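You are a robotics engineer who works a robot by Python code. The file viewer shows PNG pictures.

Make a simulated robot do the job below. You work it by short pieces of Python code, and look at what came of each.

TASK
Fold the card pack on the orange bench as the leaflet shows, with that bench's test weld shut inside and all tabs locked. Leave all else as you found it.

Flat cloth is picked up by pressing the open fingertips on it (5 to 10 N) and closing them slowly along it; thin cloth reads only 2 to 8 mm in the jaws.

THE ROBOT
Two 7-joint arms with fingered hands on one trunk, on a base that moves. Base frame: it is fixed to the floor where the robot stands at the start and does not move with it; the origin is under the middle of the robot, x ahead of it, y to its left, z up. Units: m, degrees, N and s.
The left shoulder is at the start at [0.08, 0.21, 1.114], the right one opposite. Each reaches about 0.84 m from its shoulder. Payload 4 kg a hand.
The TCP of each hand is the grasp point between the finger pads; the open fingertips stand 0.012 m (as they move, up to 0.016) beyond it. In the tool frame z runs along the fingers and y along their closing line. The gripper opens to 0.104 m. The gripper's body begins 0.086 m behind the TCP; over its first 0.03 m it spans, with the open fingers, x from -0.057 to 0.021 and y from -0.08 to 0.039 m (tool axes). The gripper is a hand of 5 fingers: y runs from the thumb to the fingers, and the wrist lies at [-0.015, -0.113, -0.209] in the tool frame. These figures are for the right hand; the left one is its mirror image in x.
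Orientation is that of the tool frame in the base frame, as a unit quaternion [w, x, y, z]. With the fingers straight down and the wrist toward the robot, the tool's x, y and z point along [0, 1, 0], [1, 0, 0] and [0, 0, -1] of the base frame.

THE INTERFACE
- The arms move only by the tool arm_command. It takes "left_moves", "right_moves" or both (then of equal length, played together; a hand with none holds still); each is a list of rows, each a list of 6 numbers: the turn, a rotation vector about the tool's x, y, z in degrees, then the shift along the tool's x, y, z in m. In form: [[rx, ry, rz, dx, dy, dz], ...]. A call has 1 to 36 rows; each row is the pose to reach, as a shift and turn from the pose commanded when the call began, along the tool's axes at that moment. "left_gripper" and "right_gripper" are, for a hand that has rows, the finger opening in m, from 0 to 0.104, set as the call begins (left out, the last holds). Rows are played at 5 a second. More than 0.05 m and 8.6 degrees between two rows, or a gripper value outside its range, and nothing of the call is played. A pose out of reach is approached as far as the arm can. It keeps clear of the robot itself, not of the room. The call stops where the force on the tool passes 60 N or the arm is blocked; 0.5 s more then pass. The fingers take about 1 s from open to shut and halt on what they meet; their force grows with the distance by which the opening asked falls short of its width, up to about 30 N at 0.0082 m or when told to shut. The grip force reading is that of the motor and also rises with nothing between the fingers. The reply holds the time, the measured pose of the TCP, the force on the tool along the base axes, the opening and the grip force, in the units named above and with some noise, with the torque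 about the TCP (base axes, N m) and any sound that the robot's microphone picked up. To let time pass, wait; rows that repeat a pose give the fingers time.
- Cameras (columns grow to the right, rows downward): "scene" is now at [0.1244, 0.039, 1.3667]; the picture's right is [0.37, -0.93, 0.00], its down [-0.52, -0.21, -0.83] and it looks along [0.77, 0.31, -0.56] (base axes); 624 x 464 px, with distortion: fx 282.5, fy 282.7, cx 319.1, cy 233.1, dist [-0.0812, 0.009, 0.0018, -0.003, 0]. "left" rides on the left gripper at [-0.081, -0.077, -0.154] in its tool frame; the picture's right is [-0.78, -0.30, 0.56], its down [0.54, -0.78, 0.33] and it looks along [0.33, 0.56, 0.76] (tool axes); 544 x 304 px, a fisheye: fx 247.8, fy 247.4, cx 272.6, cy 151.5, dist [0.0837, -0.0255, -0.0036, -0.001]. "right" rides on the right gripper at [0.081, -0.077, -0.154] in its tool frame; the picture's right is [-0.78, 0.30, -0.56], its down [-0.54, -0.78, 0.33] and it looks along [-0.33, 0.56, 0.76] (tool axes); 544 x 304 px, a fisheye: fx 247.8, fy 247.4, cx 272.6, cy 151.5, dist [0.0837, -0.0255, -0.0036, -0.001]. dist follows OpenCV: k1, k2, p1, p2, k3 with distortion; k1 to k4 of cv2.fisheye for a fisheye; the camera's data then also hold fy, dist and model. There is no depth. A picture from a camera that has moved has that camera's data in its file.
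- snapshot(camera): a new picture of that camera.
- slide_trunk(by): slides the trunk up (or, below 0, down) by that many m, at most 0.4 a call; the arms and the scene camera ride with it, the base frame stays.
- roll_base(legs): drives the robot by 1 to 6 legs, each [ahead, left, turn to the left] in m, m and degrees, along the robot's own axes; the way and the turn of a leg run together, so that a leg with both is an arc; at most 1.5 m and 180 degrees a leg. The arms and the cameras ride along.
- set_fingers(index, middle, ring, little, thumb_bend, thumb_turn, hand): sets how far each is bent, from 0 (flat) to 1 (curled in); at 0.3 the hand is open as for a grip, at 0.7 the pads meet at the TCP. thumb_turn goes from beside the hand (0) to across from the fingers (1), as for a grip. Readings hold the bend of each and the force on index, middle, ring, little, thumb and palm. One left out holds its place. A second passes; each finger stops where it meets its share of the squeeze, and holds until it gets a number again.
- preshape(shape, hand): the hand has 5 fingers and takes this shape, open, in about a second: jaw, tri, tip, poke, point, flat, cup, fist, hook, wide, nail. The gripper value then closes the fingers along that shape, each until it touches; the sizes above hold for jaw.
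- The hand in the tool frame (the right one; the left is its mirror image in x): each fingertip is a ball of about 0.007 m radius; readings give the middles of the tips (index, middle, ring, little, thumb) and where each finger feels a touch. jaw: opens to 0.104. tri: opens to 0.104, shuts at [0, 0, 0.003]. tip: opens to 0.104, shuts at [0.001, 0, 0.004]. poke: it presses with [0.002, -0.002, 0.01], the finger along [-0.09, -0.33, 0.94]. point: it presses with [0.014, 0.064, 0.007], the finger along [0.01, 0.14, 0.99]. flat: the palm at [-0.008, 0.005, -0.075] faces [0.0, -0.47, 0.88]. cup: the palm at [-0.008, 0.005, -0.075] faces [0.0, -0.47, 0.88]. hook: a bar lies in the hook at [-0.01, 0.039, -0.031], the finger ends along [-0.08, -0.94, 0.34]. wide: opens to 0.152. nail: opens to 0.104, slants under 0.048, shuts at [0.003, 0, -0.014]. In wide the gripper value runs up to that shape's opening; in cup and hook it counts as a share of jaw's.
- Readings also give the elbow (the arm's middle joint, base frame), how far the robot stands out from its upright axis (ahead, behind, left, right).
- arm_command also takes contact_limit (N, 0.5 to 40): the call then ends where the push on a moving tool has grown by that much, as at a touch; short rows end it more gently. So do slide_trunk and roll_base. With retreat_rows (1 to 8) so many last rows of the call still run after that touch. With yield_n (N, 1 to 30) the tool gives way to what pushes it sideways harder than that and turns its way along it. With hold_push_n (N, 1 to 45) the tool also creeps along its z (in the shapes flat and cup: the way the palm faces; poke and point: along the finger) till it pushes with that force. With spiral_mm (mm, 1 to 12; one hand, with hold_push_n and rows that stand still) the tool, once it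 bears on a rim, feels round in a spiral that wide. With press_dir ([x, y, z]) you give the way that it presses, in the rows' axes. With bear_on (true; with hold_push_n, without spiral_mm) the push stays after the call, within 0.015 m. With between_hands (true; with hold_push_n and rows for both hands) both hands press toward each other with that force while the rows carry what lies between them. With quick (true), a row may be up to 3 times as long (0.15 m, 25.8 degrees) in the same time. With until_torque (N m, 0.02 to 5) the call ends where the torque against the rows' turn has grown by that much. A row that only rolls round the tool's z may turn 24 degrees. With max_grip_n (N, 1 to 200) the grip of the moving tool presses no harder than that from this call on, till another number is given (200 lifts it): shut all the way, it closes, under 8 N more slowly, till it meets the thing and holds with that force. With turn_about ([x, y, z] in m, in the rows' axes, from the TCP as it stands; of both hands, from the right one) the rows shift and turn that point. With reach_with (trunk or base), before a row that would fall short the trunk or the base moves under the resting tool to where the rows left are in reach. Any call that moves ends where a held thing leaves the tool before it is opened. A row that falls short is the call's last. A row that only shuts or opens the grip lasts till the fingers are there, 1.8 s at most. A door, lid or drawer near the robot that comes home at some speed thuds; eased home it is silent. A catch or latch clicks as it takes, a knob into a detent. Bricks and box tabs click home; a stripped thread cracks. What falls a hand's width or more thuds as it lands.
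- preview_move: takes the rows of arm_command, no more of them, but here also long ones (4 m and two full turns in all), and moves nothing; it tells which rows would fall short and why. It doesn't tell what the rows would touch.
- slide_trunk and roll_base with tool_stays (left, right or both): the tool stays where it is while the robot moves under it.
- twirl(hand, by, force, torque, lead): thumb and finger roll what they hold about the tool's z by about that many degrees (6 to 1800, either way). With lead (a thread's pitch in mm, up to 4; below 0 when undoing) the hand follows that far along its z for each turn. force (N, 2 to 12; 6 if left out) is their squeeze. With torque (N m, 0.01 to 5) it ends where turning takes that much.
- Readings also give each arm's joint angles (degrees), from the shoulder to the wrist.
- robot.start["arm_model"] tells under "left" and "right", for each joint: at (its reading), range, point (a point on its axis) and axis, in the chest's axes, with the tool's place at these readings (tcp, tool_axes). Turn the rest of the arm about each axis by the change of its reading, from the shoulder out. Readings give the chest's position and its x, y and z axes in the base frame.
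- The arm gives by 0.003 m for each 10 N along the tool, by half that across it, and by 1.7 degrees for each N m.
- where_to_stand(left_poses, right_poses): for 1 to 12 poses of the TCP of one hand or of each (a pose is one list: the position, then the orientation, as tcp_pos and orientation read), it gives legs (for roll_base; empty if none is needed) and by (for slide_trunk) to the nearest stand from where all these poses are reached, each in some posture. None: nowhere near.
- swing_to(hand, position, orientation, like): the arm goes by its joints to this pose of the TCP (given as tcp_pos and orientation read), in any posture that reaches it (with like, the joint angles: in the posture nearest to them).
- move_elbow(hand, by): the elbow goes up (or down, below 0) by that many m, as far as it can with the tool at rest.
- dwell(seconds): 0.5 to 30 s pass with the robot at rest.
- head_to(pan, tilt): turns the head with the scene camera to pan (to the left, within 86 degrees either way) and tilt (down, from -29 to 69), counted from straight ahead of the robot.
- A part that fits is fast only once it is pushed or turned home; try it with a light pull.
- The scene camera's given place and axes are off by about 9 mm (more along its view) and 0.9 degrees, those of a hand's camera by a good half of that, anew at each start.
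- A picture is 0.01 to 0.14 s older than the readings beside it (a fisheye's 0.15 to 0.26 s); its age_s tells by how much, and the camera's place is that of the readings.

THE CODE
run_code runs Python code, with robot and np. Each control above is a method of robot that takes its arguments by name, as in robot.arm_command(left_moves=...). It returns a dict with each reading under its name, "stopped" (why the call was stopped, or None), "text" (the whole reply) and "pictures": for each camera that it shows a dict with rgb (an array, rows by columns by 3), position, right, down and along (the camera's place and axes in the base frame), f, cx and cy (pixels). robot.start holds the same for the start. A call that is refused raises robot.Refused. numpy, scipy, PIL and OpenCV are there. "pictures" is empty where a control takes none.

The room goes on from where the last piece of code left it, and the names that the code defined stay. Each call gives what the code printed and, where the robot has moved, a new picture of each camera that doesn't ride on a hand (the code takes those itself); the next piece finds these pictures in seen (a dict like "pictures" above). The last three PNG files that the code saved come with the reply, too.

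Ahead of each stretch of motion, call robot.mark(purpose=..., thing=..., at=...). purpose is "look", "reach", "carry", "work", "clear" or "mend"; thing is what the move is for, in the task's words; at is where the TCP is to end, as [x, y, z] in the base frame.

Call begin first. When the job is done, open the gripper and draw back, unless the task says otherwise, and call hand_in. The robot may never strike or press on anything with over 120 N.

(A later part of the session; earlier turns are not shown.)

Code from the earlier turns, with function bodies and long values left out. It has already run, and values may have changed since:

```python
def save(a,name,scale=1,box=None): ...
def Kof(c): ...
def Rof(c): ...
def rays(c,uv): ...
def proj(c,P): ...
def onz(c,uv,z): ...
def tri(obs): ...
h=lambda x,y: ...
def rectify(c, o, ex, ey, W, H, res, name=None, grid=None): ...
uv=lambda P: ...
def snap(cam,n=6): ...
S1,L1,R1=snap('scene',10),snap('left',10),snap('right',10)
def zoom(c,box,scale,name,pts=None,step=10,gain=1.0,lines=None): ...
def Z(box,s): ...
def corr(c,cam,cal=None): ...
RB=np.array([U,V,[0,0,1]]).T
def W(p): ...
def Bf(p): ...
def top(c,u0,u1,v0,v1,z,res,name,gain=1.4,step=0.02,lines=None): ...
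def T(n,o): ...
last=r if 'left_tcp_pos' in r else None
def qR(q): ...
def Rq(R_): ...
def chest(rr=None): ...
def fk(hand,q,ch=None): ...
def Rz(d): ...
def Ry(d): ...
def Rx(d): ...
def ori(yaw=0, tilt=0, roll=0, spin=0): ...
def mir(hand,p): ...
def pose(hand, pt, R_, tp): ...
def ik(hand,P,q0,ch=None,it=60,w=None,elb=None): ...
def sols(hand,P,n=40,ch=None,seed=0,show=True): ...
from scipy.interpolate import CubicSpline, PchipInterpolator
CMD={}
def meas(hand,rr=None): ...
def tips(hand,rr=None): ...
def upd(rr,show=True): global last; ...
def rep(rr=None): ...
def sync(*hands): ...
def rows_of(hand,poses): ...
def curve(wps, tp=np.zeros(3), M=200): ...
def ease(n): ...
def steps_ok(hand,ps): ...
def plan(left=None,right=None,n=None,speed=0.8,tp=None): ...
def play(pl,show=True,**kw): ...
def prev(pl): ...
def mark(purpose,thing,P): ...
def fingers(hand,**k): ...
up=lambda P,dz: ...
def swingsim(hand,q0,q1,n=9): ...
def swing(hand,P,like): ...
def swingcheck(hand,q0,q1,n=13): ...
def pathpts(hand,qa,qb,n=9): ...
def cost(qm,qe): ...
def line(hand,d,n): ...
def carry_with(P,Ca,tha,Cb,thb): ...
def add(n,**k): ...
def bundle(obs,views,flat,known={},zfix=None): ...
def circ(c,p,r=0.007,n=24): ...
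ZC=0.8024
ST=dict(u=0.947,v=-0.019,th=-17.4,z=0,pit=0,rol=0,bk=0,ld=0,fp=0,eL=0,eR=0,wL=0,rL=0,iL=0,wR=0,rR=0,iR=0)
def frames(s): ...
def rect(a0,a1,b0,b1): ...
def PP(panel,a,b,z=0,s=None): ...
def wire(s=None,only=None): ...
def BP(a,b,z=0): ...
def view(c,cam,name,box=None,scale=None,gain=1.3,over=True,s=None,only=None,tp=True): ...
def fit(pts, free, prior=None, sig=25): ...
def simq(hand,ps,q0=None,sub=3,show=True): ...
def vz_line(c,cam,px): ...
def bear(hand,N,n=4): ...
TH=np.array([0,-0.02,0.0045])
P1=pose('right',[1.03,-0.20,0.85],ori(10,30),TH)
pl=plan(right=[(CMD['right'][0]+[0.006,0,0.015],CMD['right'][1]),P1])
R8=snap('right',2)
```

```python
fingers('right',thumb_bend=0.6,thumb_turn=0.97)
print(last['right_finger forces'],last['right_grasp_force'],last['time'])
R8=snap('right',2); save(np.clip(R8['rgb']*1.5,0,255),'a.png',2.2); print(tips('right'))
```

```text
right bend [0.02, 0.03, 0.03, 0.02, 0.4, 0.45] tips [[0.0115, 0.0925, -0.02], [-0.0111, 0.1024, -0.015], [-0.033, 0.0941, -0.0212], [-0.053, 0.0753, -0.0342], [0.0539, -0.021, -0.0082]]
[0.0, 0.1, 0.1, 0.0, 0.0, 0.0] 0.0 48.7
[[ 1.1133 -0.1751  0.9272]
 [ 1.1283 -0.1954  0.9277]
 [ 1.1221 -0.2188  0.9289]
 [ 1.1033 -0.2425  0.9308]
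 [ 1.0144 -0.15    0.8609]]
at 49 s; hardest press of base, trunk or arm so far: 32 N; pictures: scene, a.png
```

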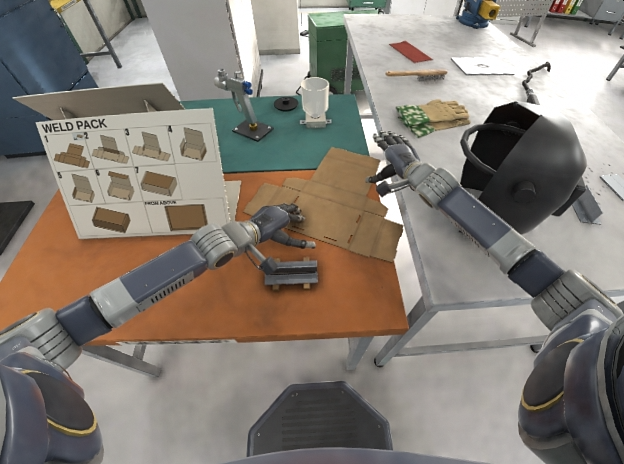

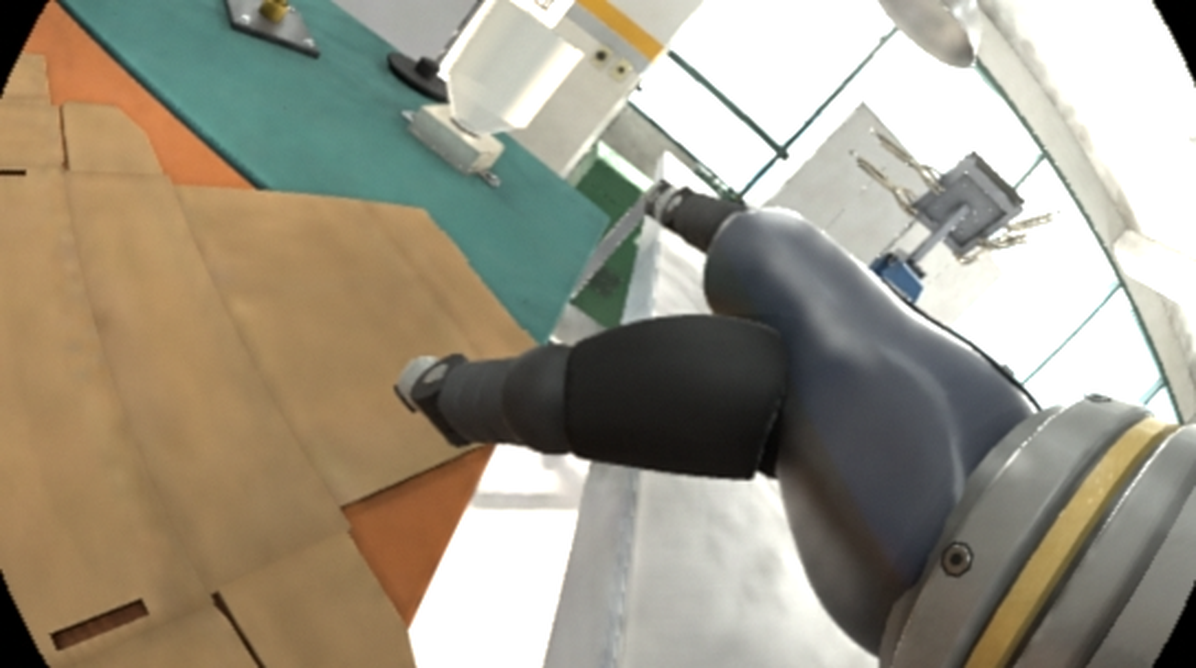

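```python
P2=pose('right',[1.06,-0.20,0.835],ori(10,32),TH)
pl=plan(right=[P2],n=5)
play(pl,right_gripper=0.03); print(last['right_bend'],last['right_fingertips'],last['right_shape'])
fingers('right',index=0.03,middle=0.03,ring=0.03,little=0.03)
R8=snap('right',2); save(np.clip(R8['rgb']*1.5,0,255),'a.png',2.2); print(tips('right'))
```

```text
t 50.2 stopped: None
  > left_touch: [[-0.0061, 0.0585, 0.0083], [0.0099, 0.0641, 0.0105], -, -, -]
  > right joints allow a turn about the tool's z of: [140.0, -90.0]
  > hardest press of base, trunk or arm so far: 32 N
  > stops so far: 1
left [0.8917 0.0752 0.7903] err [ 1.6  0.3 -1.4] 0.3deg F [-1.4  1.1  7. ] ff [0.6, 7.0, 0.0, 0.0, 0.1, 0.0] q [52, 50, -104, 89, 34, -23, 18] elb [0.57 0.42 1.  ]
right [ 1.0753 -0.1965  0.8474] err [ 1.   0.9 -2. ] 0.5deg F [ 0.9  0.  -0.2] ff [0.1, 0.0, 0.0, 0.1, 0.1, 0.0] q [43, 52, -80, 64, 16, -17, 38] elb [ 0.6  -0.37  1.  ]
[0.59, 0.58, 0.59, 0.58, 0.56, 1.0] [[0.0054, 0.0228, 0.0047], [-0.011, 0.0229, 0.0037], [-0.0278, 0.0229, 0.0], [-0.0431, 0.0252, -0.0121], [-0.0004, -0.0246, 0.003]] jaw
right bend [0.16, 0.16, 0.14, 0.1, 0.58, 1.0] tips [[0.01, 0.0798, -0.0083], [-0.0106, 0.0831, -0.0039], [-0.031, 0.0822, -0.0119], [-0.0507, 0.0699, -0.0299], [-0.0007, -0.0228, 0.0027]]
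[[ 1.1361 -0.1758  0.8962]
 [ 1.1448 -0.1951  0.8941]
 [ 1.1436 -0.2161  0.9004]
 [ 1.1275 -0.2391  0.9092]
 [ 1.0577 -0.2006  0.8331]]
at 51 s; hardest press of base, trunk or arm so far: 32 N; pictures: scene, a.png
```

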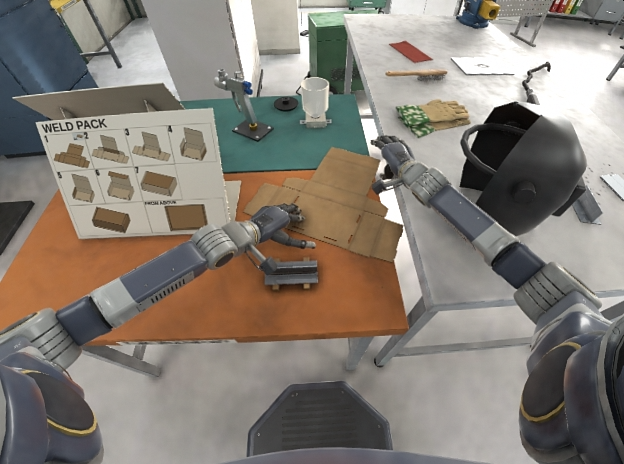

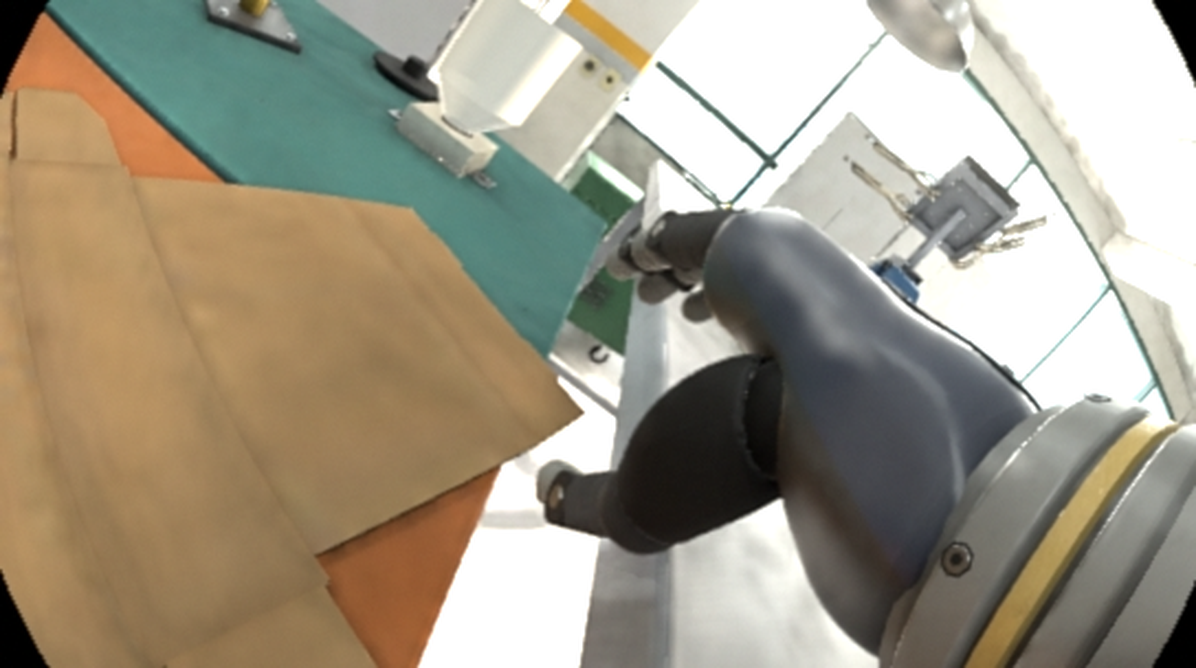

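```python
def toolplane(c,cam,hand,px,x0):
    cc=corr(c,cam); p,R_=meas(hand); o=R_.T@(Bf(cc['position'])-p); d=R_.T@Bf(rays(cc,px)[0]); t=(x0-o[0])/d[0]; return (o+t*d).round(4)
z22=Z((0,0),2.2)
print('IP',toolplane(R8,'right','right',z22(556,495),0.009),'MCP',toolplane(R8,'right','right',z22(643,515),0.0),'base',toolplane(R8,'right','right',z22(765,415),0.0))
cc=corr(R8,'right'); print(Bf(onz(cc,[z22(583,412),z22(500,466),z22(316,553),z22(412,208),z22(420,655),z22(497,475)],ZC-0.001)))
view(R8,'right','a.png',box=(120,80,400,304),gain=1.6)
```

```text
IP [ 0.009  -0.0315 -0.0161] MCP [ 0.     -0.036  -0.0468] base [ 0.     -0.0163 -0.0807]
[[ 1.1651 -0.2181  0.8014]
 [ 1.0889 -0.188   0.8014]
 [ 1.0095 -0.1493  0.8014]
 [ 1.239  -0.0679  0.8014]
 [ 0.9999 -0.1875  0.8014]
 [ 1.0833 -0.1882  0.8014]]
at 51 s; hardest press of base, trunk or arm so far: 32 N; pictures: a.png
```

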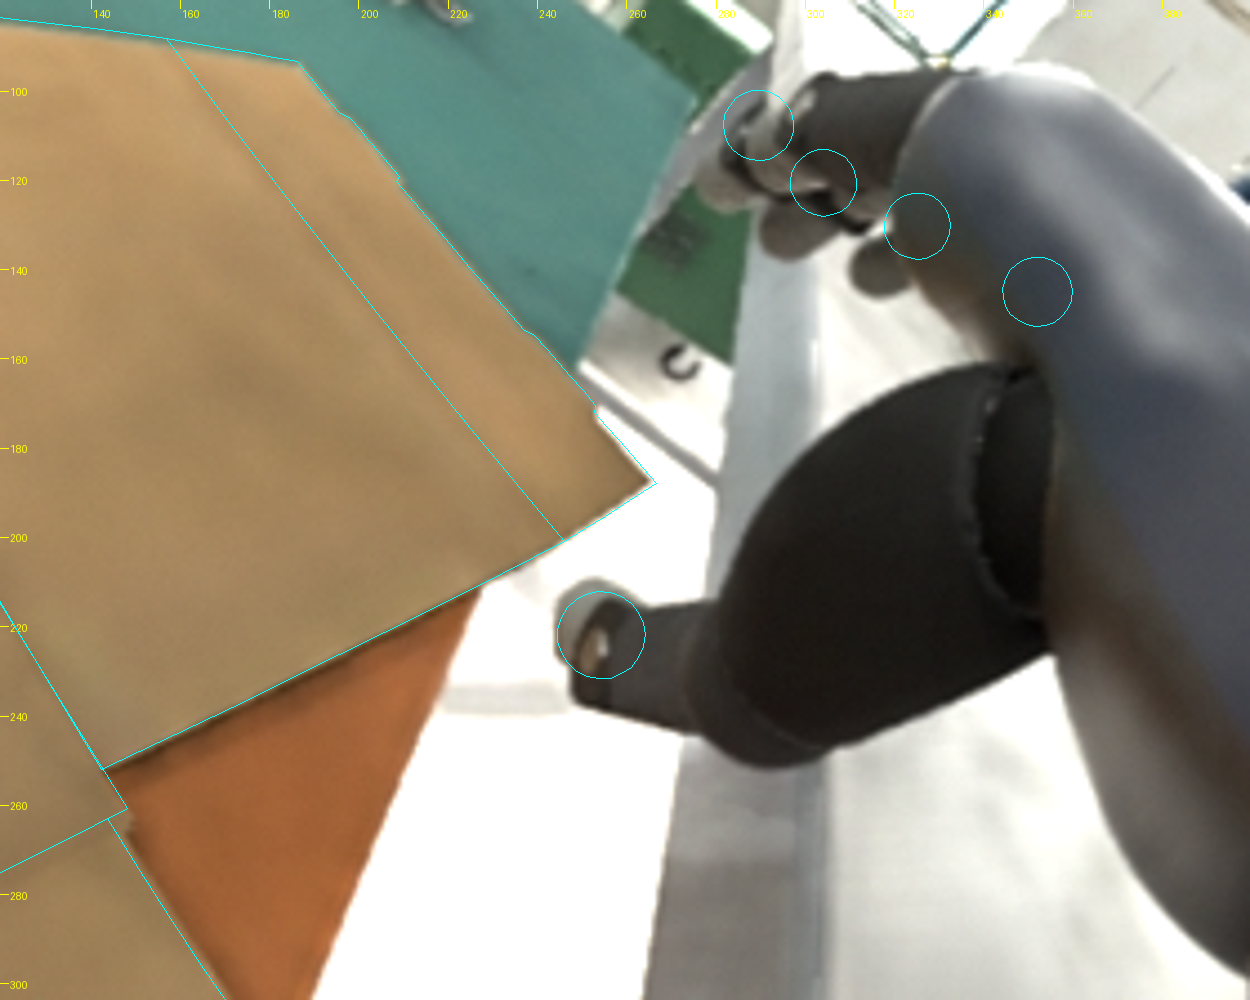

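```python
TH=np.array([-0.0005,-0.0228,0.0027])
A=pose('right',[1.085,-0.203,0.795],ori(10,32),TH); B=pose('right',[1.098,-0.202,0.785],ori(10,32),TH); C_=pose('right',[1.118,-0.2005,0.7845],ori(10,32),TH)
pl=plan(right=[A,B,C_],n=8,tp=TH); simq('right',pl['right'][-1:])
mark('reach','card pack lid',C_)
play(pl,contact_limit=4)
print(tips('right'))
R9=snap('right',3); view(R9,'right','a.png',box=(100,60,400,304),gain=1.6)
```

```text
[ 24.  57. -76.  32.  18.   0.  42.] elbow [ 0.66 -0.31  1.02] wrist [ 0.93 -0.25  0.92] 
t 55.5 stopped: None
  > left_touch: [[-0.0053, 0.0578, 0.008], [0.0097, 0.0642, 0.0092], -, -, -]
  > right_touch: [-, -, -, -, [0.0053, -0.0197, -0.0165]]
  > right joints allow a turn about the tool's z of: [0.0, -30.0]
  > hardest press of base, trunk or arm so far: 32 N
  > stops so far: 1
left [0.8918 0.075  0.7903] err [ 1.7  0.1 -1.4] 0.3deg F [-1.2  1.1  7.6] ff [1.2, 6.2, 0.1, 0.1, 0.0, 0.0] q [52, 50, -104, 89, 34, -23, 18] elb [0.57 0.42 1.  ]
right [ 1.1365 -0.1967  0.7957] err [ 0.9  0.2 -3.2] 0.5deg F [-0.9 -0.1  0.8] ff [0.0, 0.1, 0.0, 0.0, 0.5, 0.0] q [24, 57, -78, 33, 20, 0, 42] elb [ 0.66 -0.31  1.01]
[[ 1.2016 -0.1735  0.8635]
 [ 1.2165 -0.1933  0.8614]
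 [ 1.2099 -0.216   0.8633]
 [ 1.1912 -0.2391  0.8641]
 [ 1.1189 -0.2005  0.7814]]
at 55 s; hardest press of base, trunk or arm so far: 32 N; pictures: scene, a.png
```

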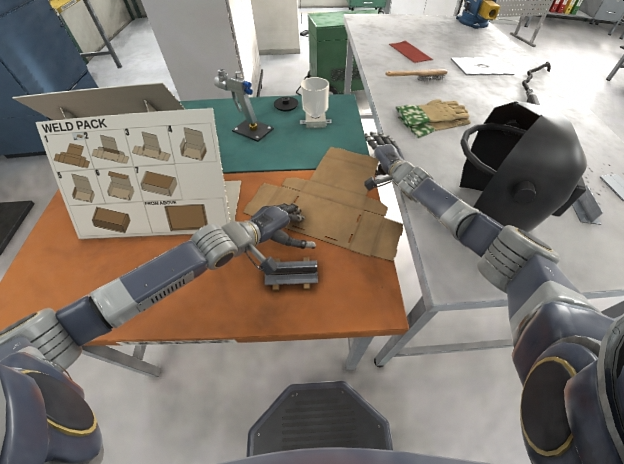

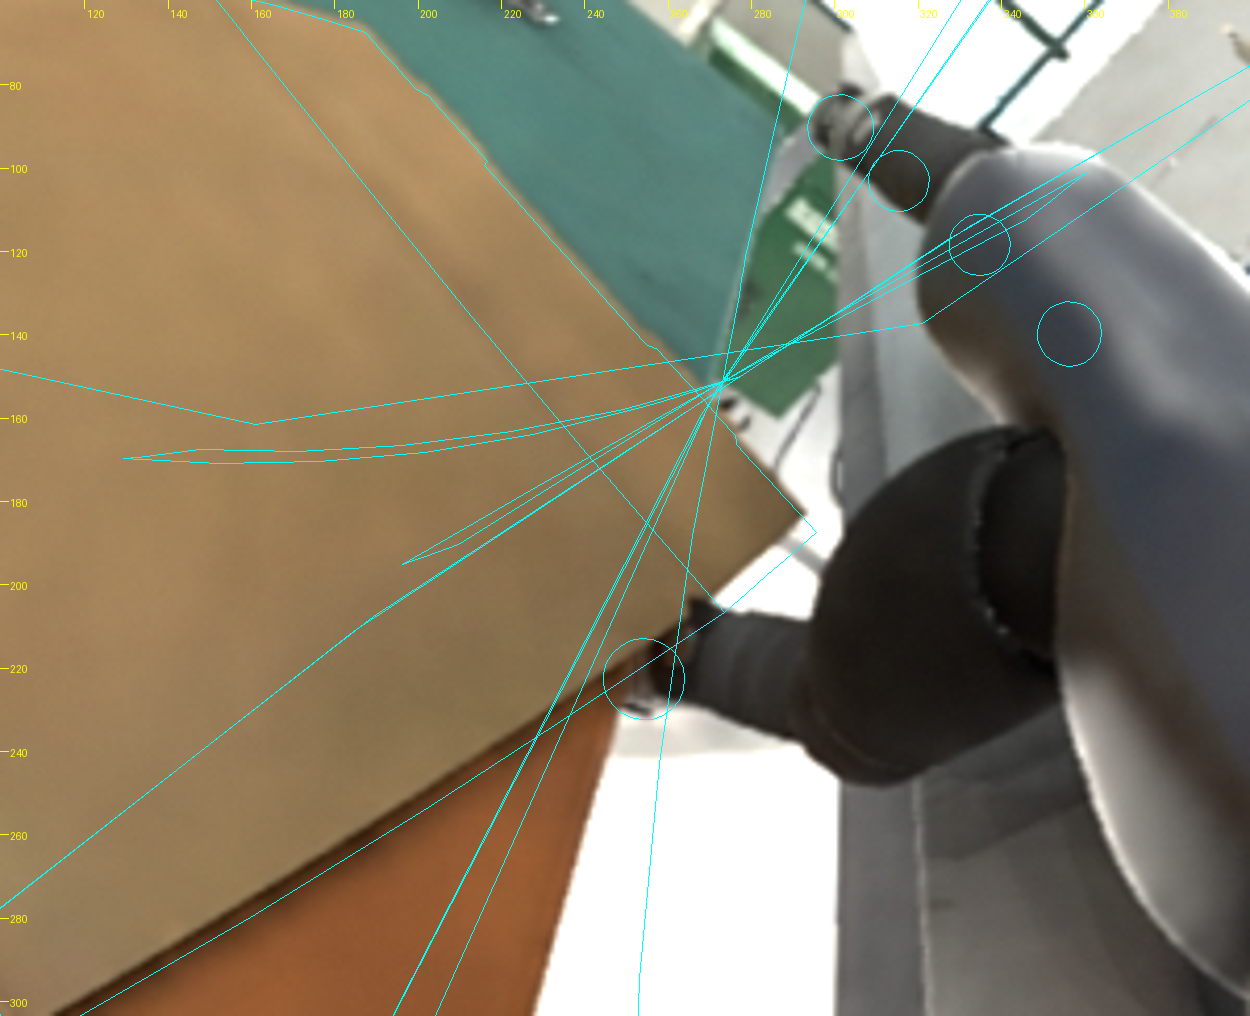

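```python
def view(c,cam,name,box=None,scale=None,gain=1.3,over=True,s=None,only=None,tp=True):
    cc=corr(c,cam); ln=[]; H_,W_=c['rgb'].shape[:2]
    for w in wire(s,only):
        P=W(w); d=P-cc['position']; ok=(d@cc['along'])/np.linalg.norm(d,axis=1)>(0.25 if cam!='scene' else 0.55)
        uvs=proj(cc,P)
        for i in range(len(P)-1):
            if ok[i] and ok[i+1]: ln.append(uvs[i:i+2])
    if box is None:
        A=np.concatenate(ln)
        box=(int(max(0,A[:,0].min()-15)),int(max(0,A[:,1].min()-15)),int(min(W_,A[:,0].max()+15)),int(min(H_,A[:,1].max()+15)))
    scale=scale or min(1250/(box[2]-box[0]),1050/(box[3]-box[1]))
    if not over: ln=[]
    if tp and over: ln+=[circ(cc,p) for hd in('left','right') for p in tips(hd) if (W(p)-cc['position'])@cc['along']>0.03]
    zoom(cc,box,scale,name,gain=gain,lines=ln,step=10 if scale>4.5 else 20)
    return Z(box[:2],scale)
print(last['right_bend'],last['right_fingertips'][-1])
zz=view(R9,'right','a.png',box=(220,160,380,270),gain=2.6,over=False)
L9=snap('left',3); view(L9,'left','b.png',box=(180,0,380,130),gain=1.5)
```

```text
[0.01, 0.03, 0.03, 0.02, 0.64, 1.0] [-0.0007, -0.0228, 0.0027]
at 55 s; hardest press of base, trunk or arm so far: 32 N; pictures: a.png, b.png
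```

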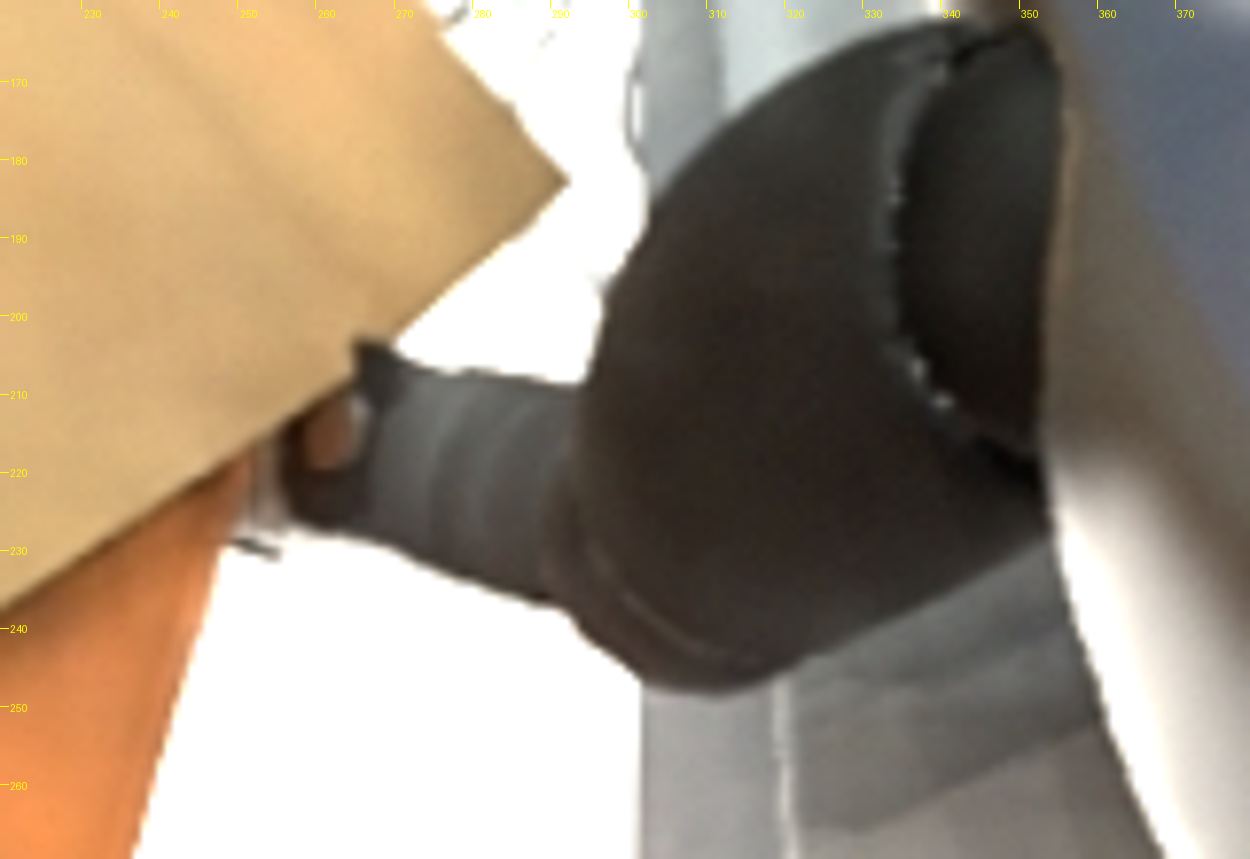

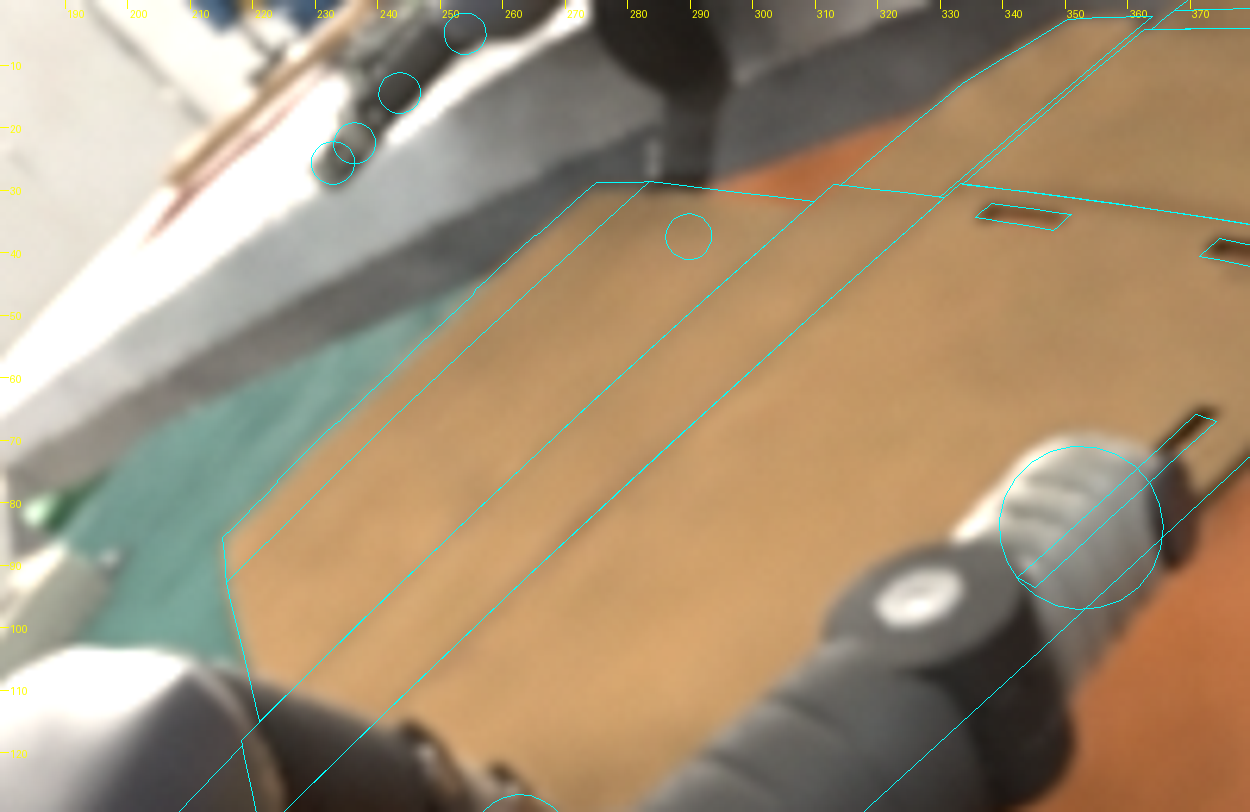

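```python
def toB(p): return Rz(ST['th']).T@(np.asarray(p)-np.array([ST['u'],ST['v'],ZC]))
print(toB(tips('right')[4]),toB(CMD['right'][0]+CMD['right'][1]@TH))
KF=np.array([#phi,r,b,depth,yaw,tilt
[0,0.175,-0.0867,0.018,10,32],[12,0.174,-0.0855,0.017,11,37],[30,0.172,-0.084,0.016,16,45],[60,0.168,-0.081,0.014,28,46],[90,0.162,-0.074,0.011,45,42],[120,0.160,-0.070,0.010,52,36]])
def lidpose(ph):
    r_,b,d,yw,tl=[PchipInterpolator(KF[:,0],KF[:,i])(ph) for i in range(1,6)]
    c,s=np.cos(np.radians(ph)),np.sin(np.radians(ph))
    return pose('right',BP(0.0675+r_*c+d*s,b,r_*s-d*c),ori(yw,tl),TH)
ps=[lidpose(45*t) for t in ease(12)]
print(steps_ok('right',ps)); simq('right',[lidpose(x) for x in range(5,121,10)])
mark('work','card pack lid',ps[-1])
play({'right':ps})
R10,S10,L10=snap('right',3),snap('scene',3),snap('left',3)
ST.update(bk=45); view(S10,'scene','a.png'); view(L10,'left','b.png',box=(130,0,430,160))
```

```text
[ 0.2433 -0.0866 -0.021 ] [ 0.2425 -0.087  -0.0179]
True
   [ 26.  55. -73.  36.  17.  -1.  39.] elbow [ 0.65 -0.32  1.01] wrist [ 0.93 -0.25  0.93] 
   [ 30.  53. -70.  44.  14.  -1.  36.] elbow [ 0.64 -0.33  1.  ] wrist [ 0.92 -0.25  0.94] 
   [ 35.  52. -70.  50.  13.   2.  35.] elbow [ 0.62 -0.34  0.99] wrist [ 0.91 -0.26  0.95] 
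   [ 40.  55. -77.  57.  16.   2.  38.] elbow [ 0.62 -0.37  1.01] wrist [ 0.9  -0.27  0.97] 
   [ 44.  60. -84.  63.  18.   2.  42.] elbow [ 0.61 -0.39  1.03] wrist [ 0.89 -0.27  1.  ] 
   [ 48.  64. -91.  69.  21.   3.  45.] elbow [ 0.61 -0.41  1.05] wrist [ 0.87 -0.27  1.01] 
   [ 51.  70. -96.  74.  23.   6.  48.] elbow [ 0.6  -0.43  1.08] wrist [ 0.86 -0.28  1.03] 
   [  52.   76. -102.   77.   25.   10.   52.] elbow [ 0.61 -0.44  1.12] wrist [ 0.85 -0.28  1.05] 
   [  52.   82. -107.   81.   26.   14.   56.] elbow [ 0.61 -0.44  1.15] wrist [ 0.84 -0.28  1.06] 
   [  53.   85. -109.   85.   25.   15.   57.] elbow [ 0.61 -0.45  1.16] wrist [ 0.83 -0.27  1.06] 
   [  53.   86. -111.   89.   25.   14.   58.] elbow [ 0.6  -0.45  1.17] wrist [ 0.82 -0.26  1.07] 
   [  54.   87. -112.   93.   25.   12.   57.] elbow [ 0.6  -0.45  1.18] wrist [ 0.8  -0.25  1.07] 
t 58.4 stopped: None
  > left_touch: [[-0.0064, 0.0584, 0.0071], [0.01, 0.065, 0.0097], -, -, -]
  > right joints allow a turn about the tool's z of: [200.0, -100.0]
  > hardest press of base, trunk or arm so far: 32 N
  > stops so far: 1
left [0.8927 0.0735 0.7902] err [ 2.6 -1.4 -1.5] 0.2deg F [0.8 0.7 8.4] ff [2.8, 5.6, 0.1, 0.0, 0.0, 0.0] q [52, 50, -104, 89, 33, -23, 18] elb [0.57 0.42 1.  ]
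right [ 1.0954 -0.1717  0.9286] err [ 2.5  0.5 -1.7] 0.3deg F [ 0.8  0.1 -0.8] ff [0.1, 0.1, 0.1, 0.0, 0.1, 0.1] q [44, 60, -85, 63, 19, 3, 42] elb [ 0.61 -0.39  1.03]
at 58 s; hardest press of base, trunk or arm so far: 32 N; pictures: scene, a.png, b.png
```

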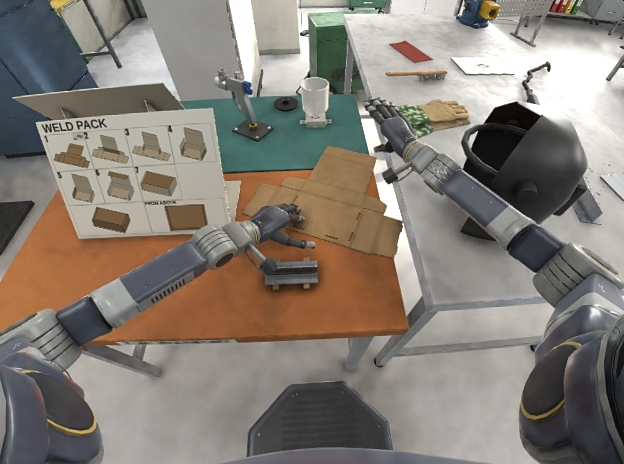

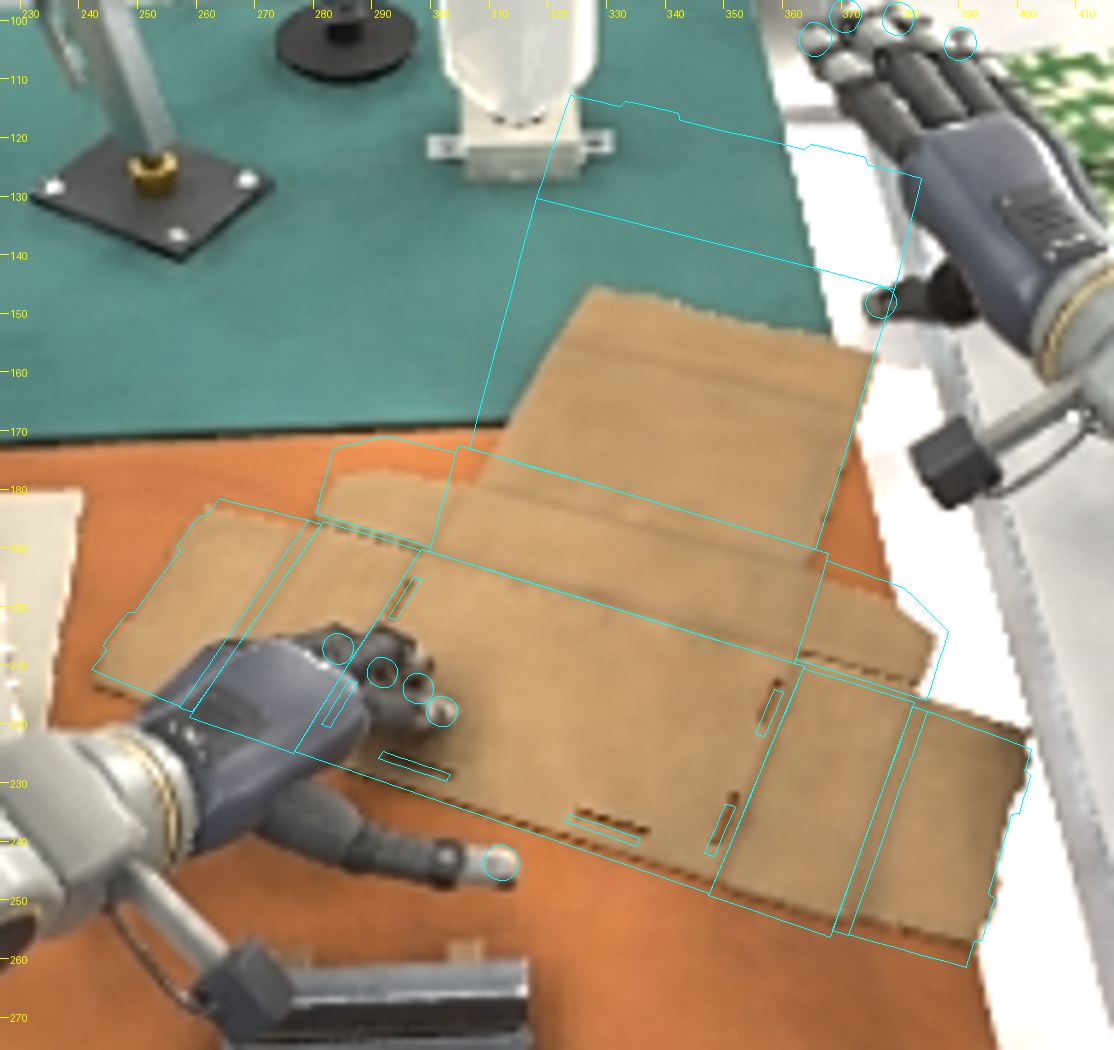

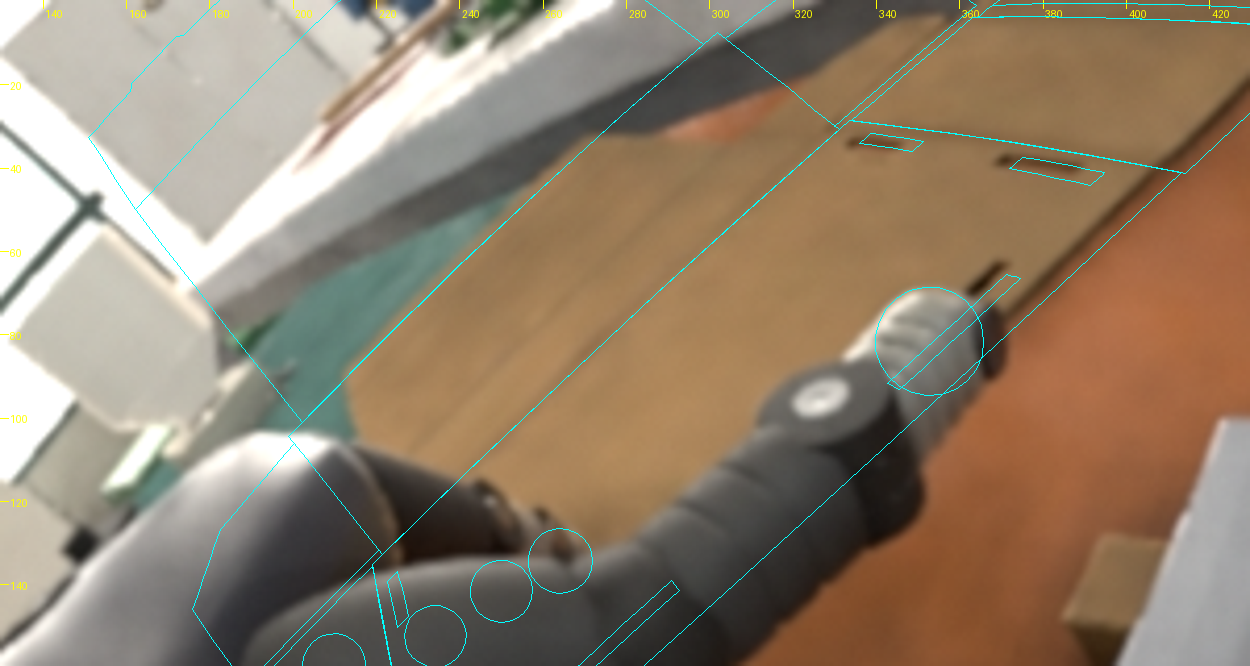

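```python
z10=view(S10,'scene','c.png',over=False)
ST.update(bk=0); z10=Z((0,0),1)
def toolpl(c,cam,hand,px,x0):
    # independent of the arm's pose: the camera is fixed on the hand
    cc=corr(c,cam); o=R_HC[hand][0]; d=R_HC[hand][1]@(Rof(cc).T@rays(cc,px)[0]); t=(x0-o[0])/d[0]; return (o+t*d).round(4)
R_HC={}
for hd,c in(('right',R10),('left',L10)):
    cc=corr(c,hd); p,R_=meas(hd); R_HC[hd]=(R_.T@(Bf(cc['position'])-p),R_.T@RB.T@Rof(cc))
print(R_HC['right'][0])
print('jaw open IP',toolpl(R1,'right','right',(241.5,254),0.0095))
print('jaw .03 IP',toolpl(R8,'right','right',(252.5,225),0.009))
print('generic IP',toolpl(R9,'right','right',(262,214),0.009))
zoom(R10,(220,160,380,270),7,'a.png',gain=2.5); zoom(R1,(215,150,375,295),7,'b.png',gain=2.5)
```

```text
[ 0.0757 -0.0776 -0.1513]
jaw open IP [ 0.0095 -0.0524 -0.0125]
jaw .03 IP [ 0.009  -0.0325 -0.012 ]
generic IP [ 0.009  -0.0257 -0.0195]
at 58 s; hardest press of base, trunk or arm so far: 32 N; pictures: c.png, a.png, b.png
```

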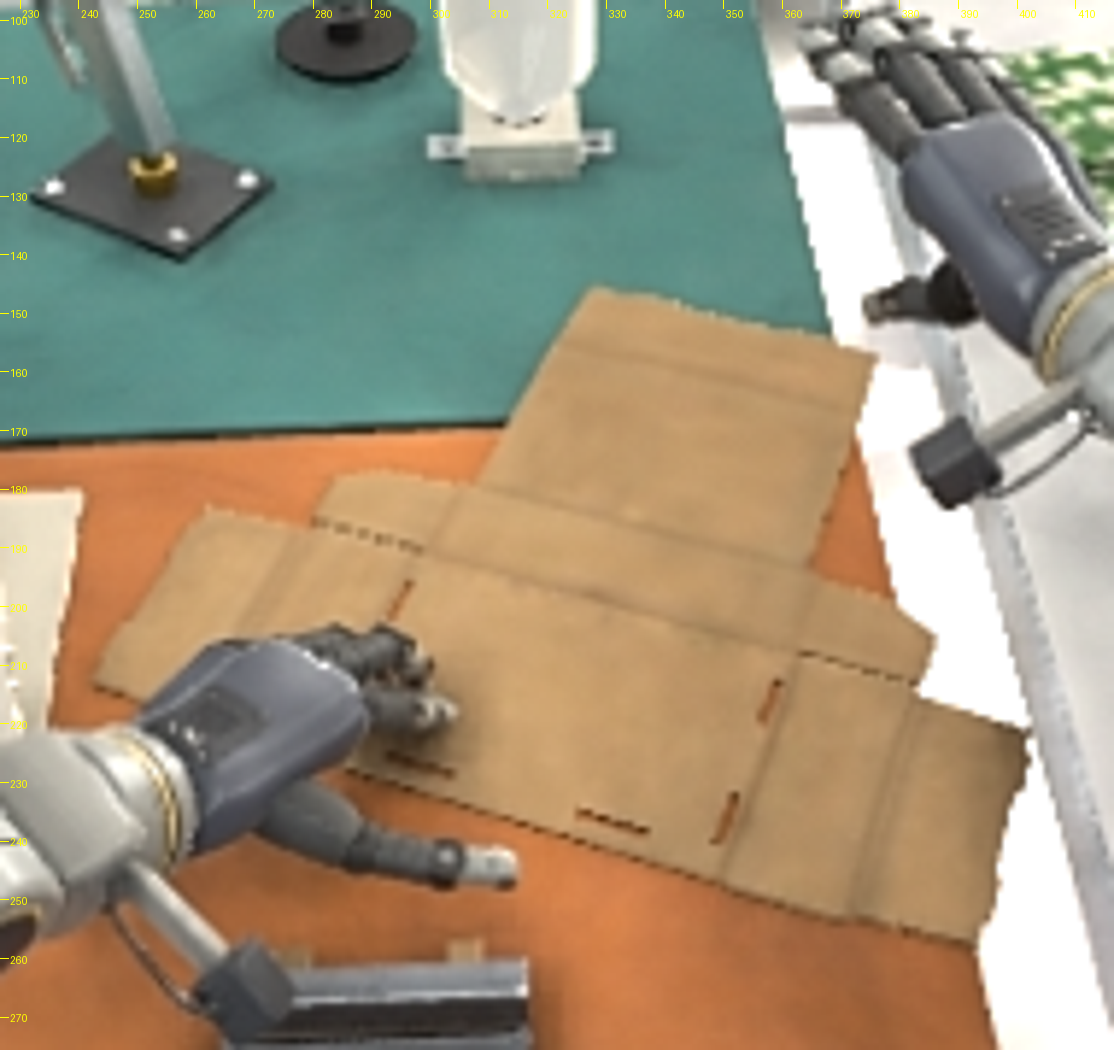

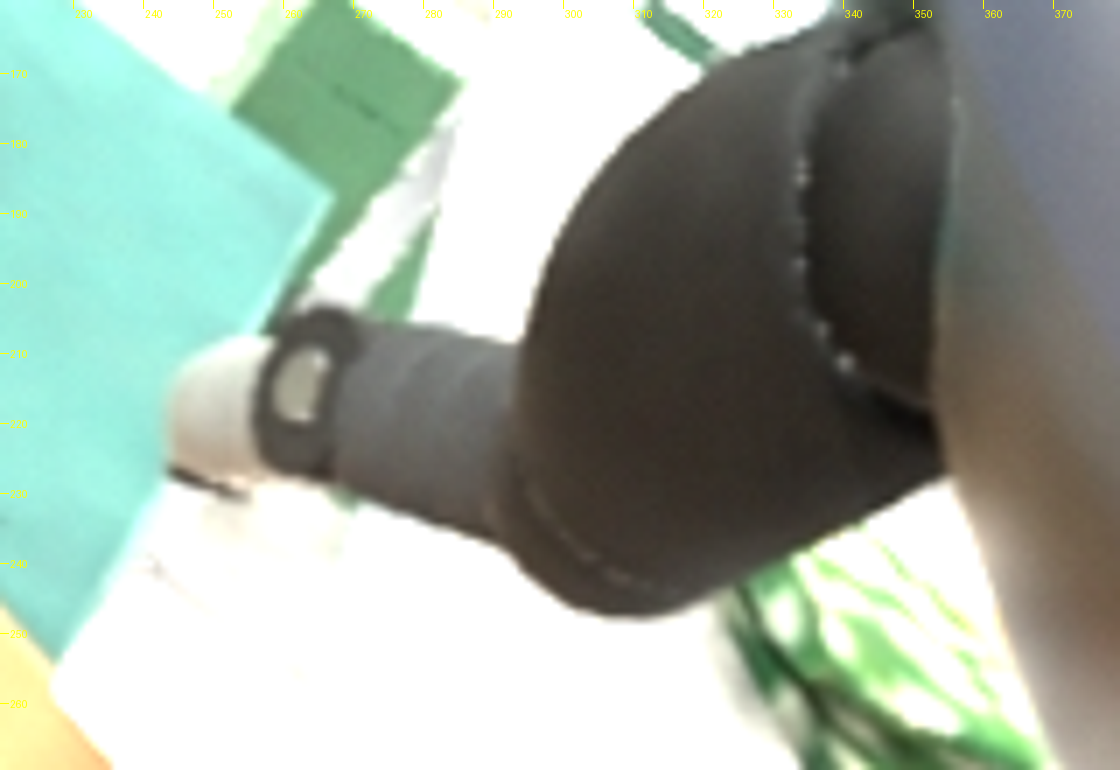

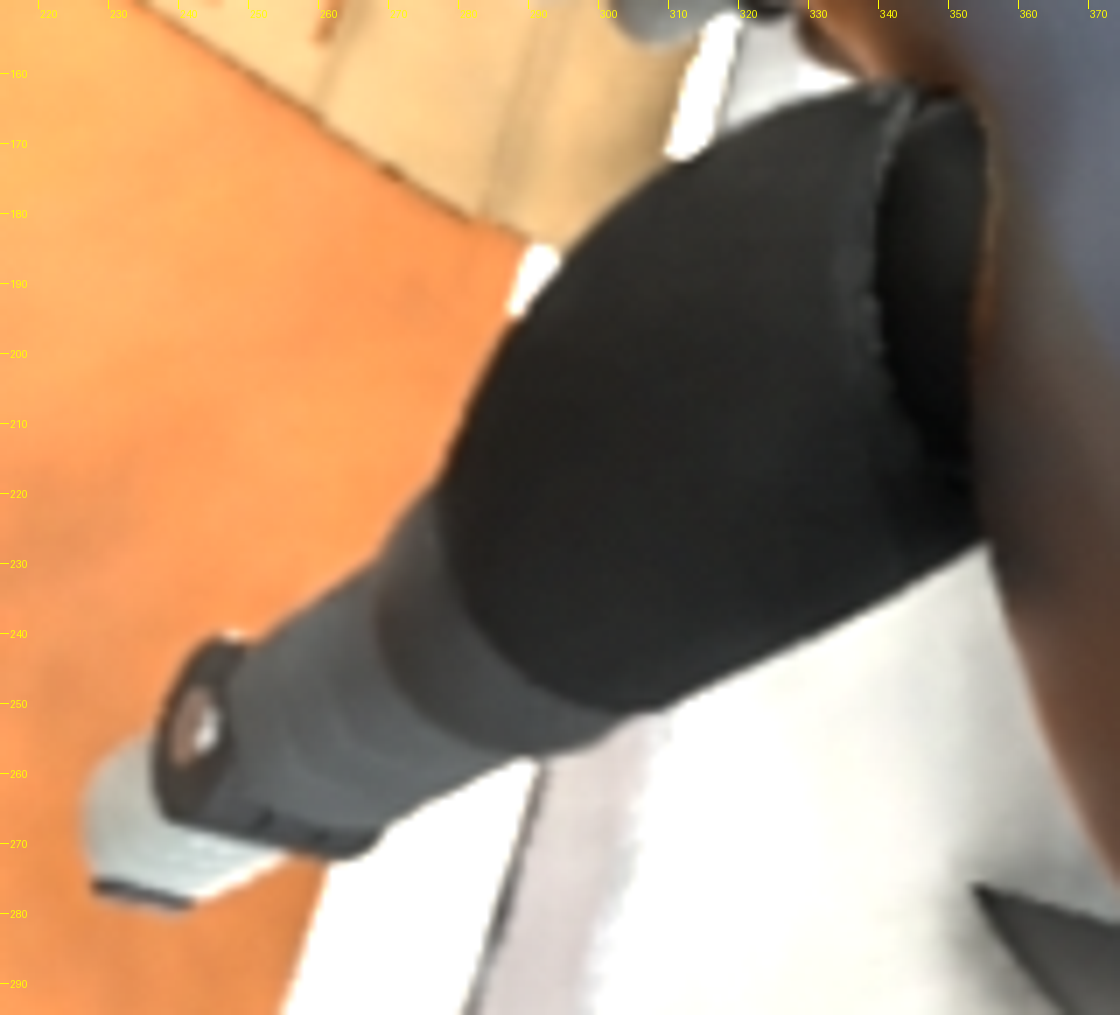

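```python
z10=view(S10,'scene','c.png',box=(228,97,418,276),scale=1114/190,over=False)
fit([(S10,'scene',z10(613,821),'base',-.0545,-.045),(S10,'scene',z10(726,818),'base',-.035,-.092),(S10,'scene',z10(771,700),'base',.035,-.092),(S10,'scene',z10(592,288),'fp',.05,.085),(S10,'scene',z10(879,355),'fp',.05,-.085),(S10,'scene',z10(401,600),'base',.035,.092)],['u','v','th'])
print(PP('fp',.05,-.085),PP('eR',.05,0),PP('eR',.048,-.038)); view(S10,'scene','a.png')
```

```text
{'u': 0.9388, 'v': -0.022, 'th': -23.0} res [-0.2  0.3  0.3  0.1 -0.1  0.1 -0.4 -0.3  0.4 -0.1  0.  -0.3]
[ 1.1753 -0.2148  0.8024] [ 1.0102 -0.1545  0.8024] [ 0.9935 -0.1887  0.8024]
at 58 s; hardest press of base, trunk or arm so far: 32 N; pictures: c.png, a.png
```

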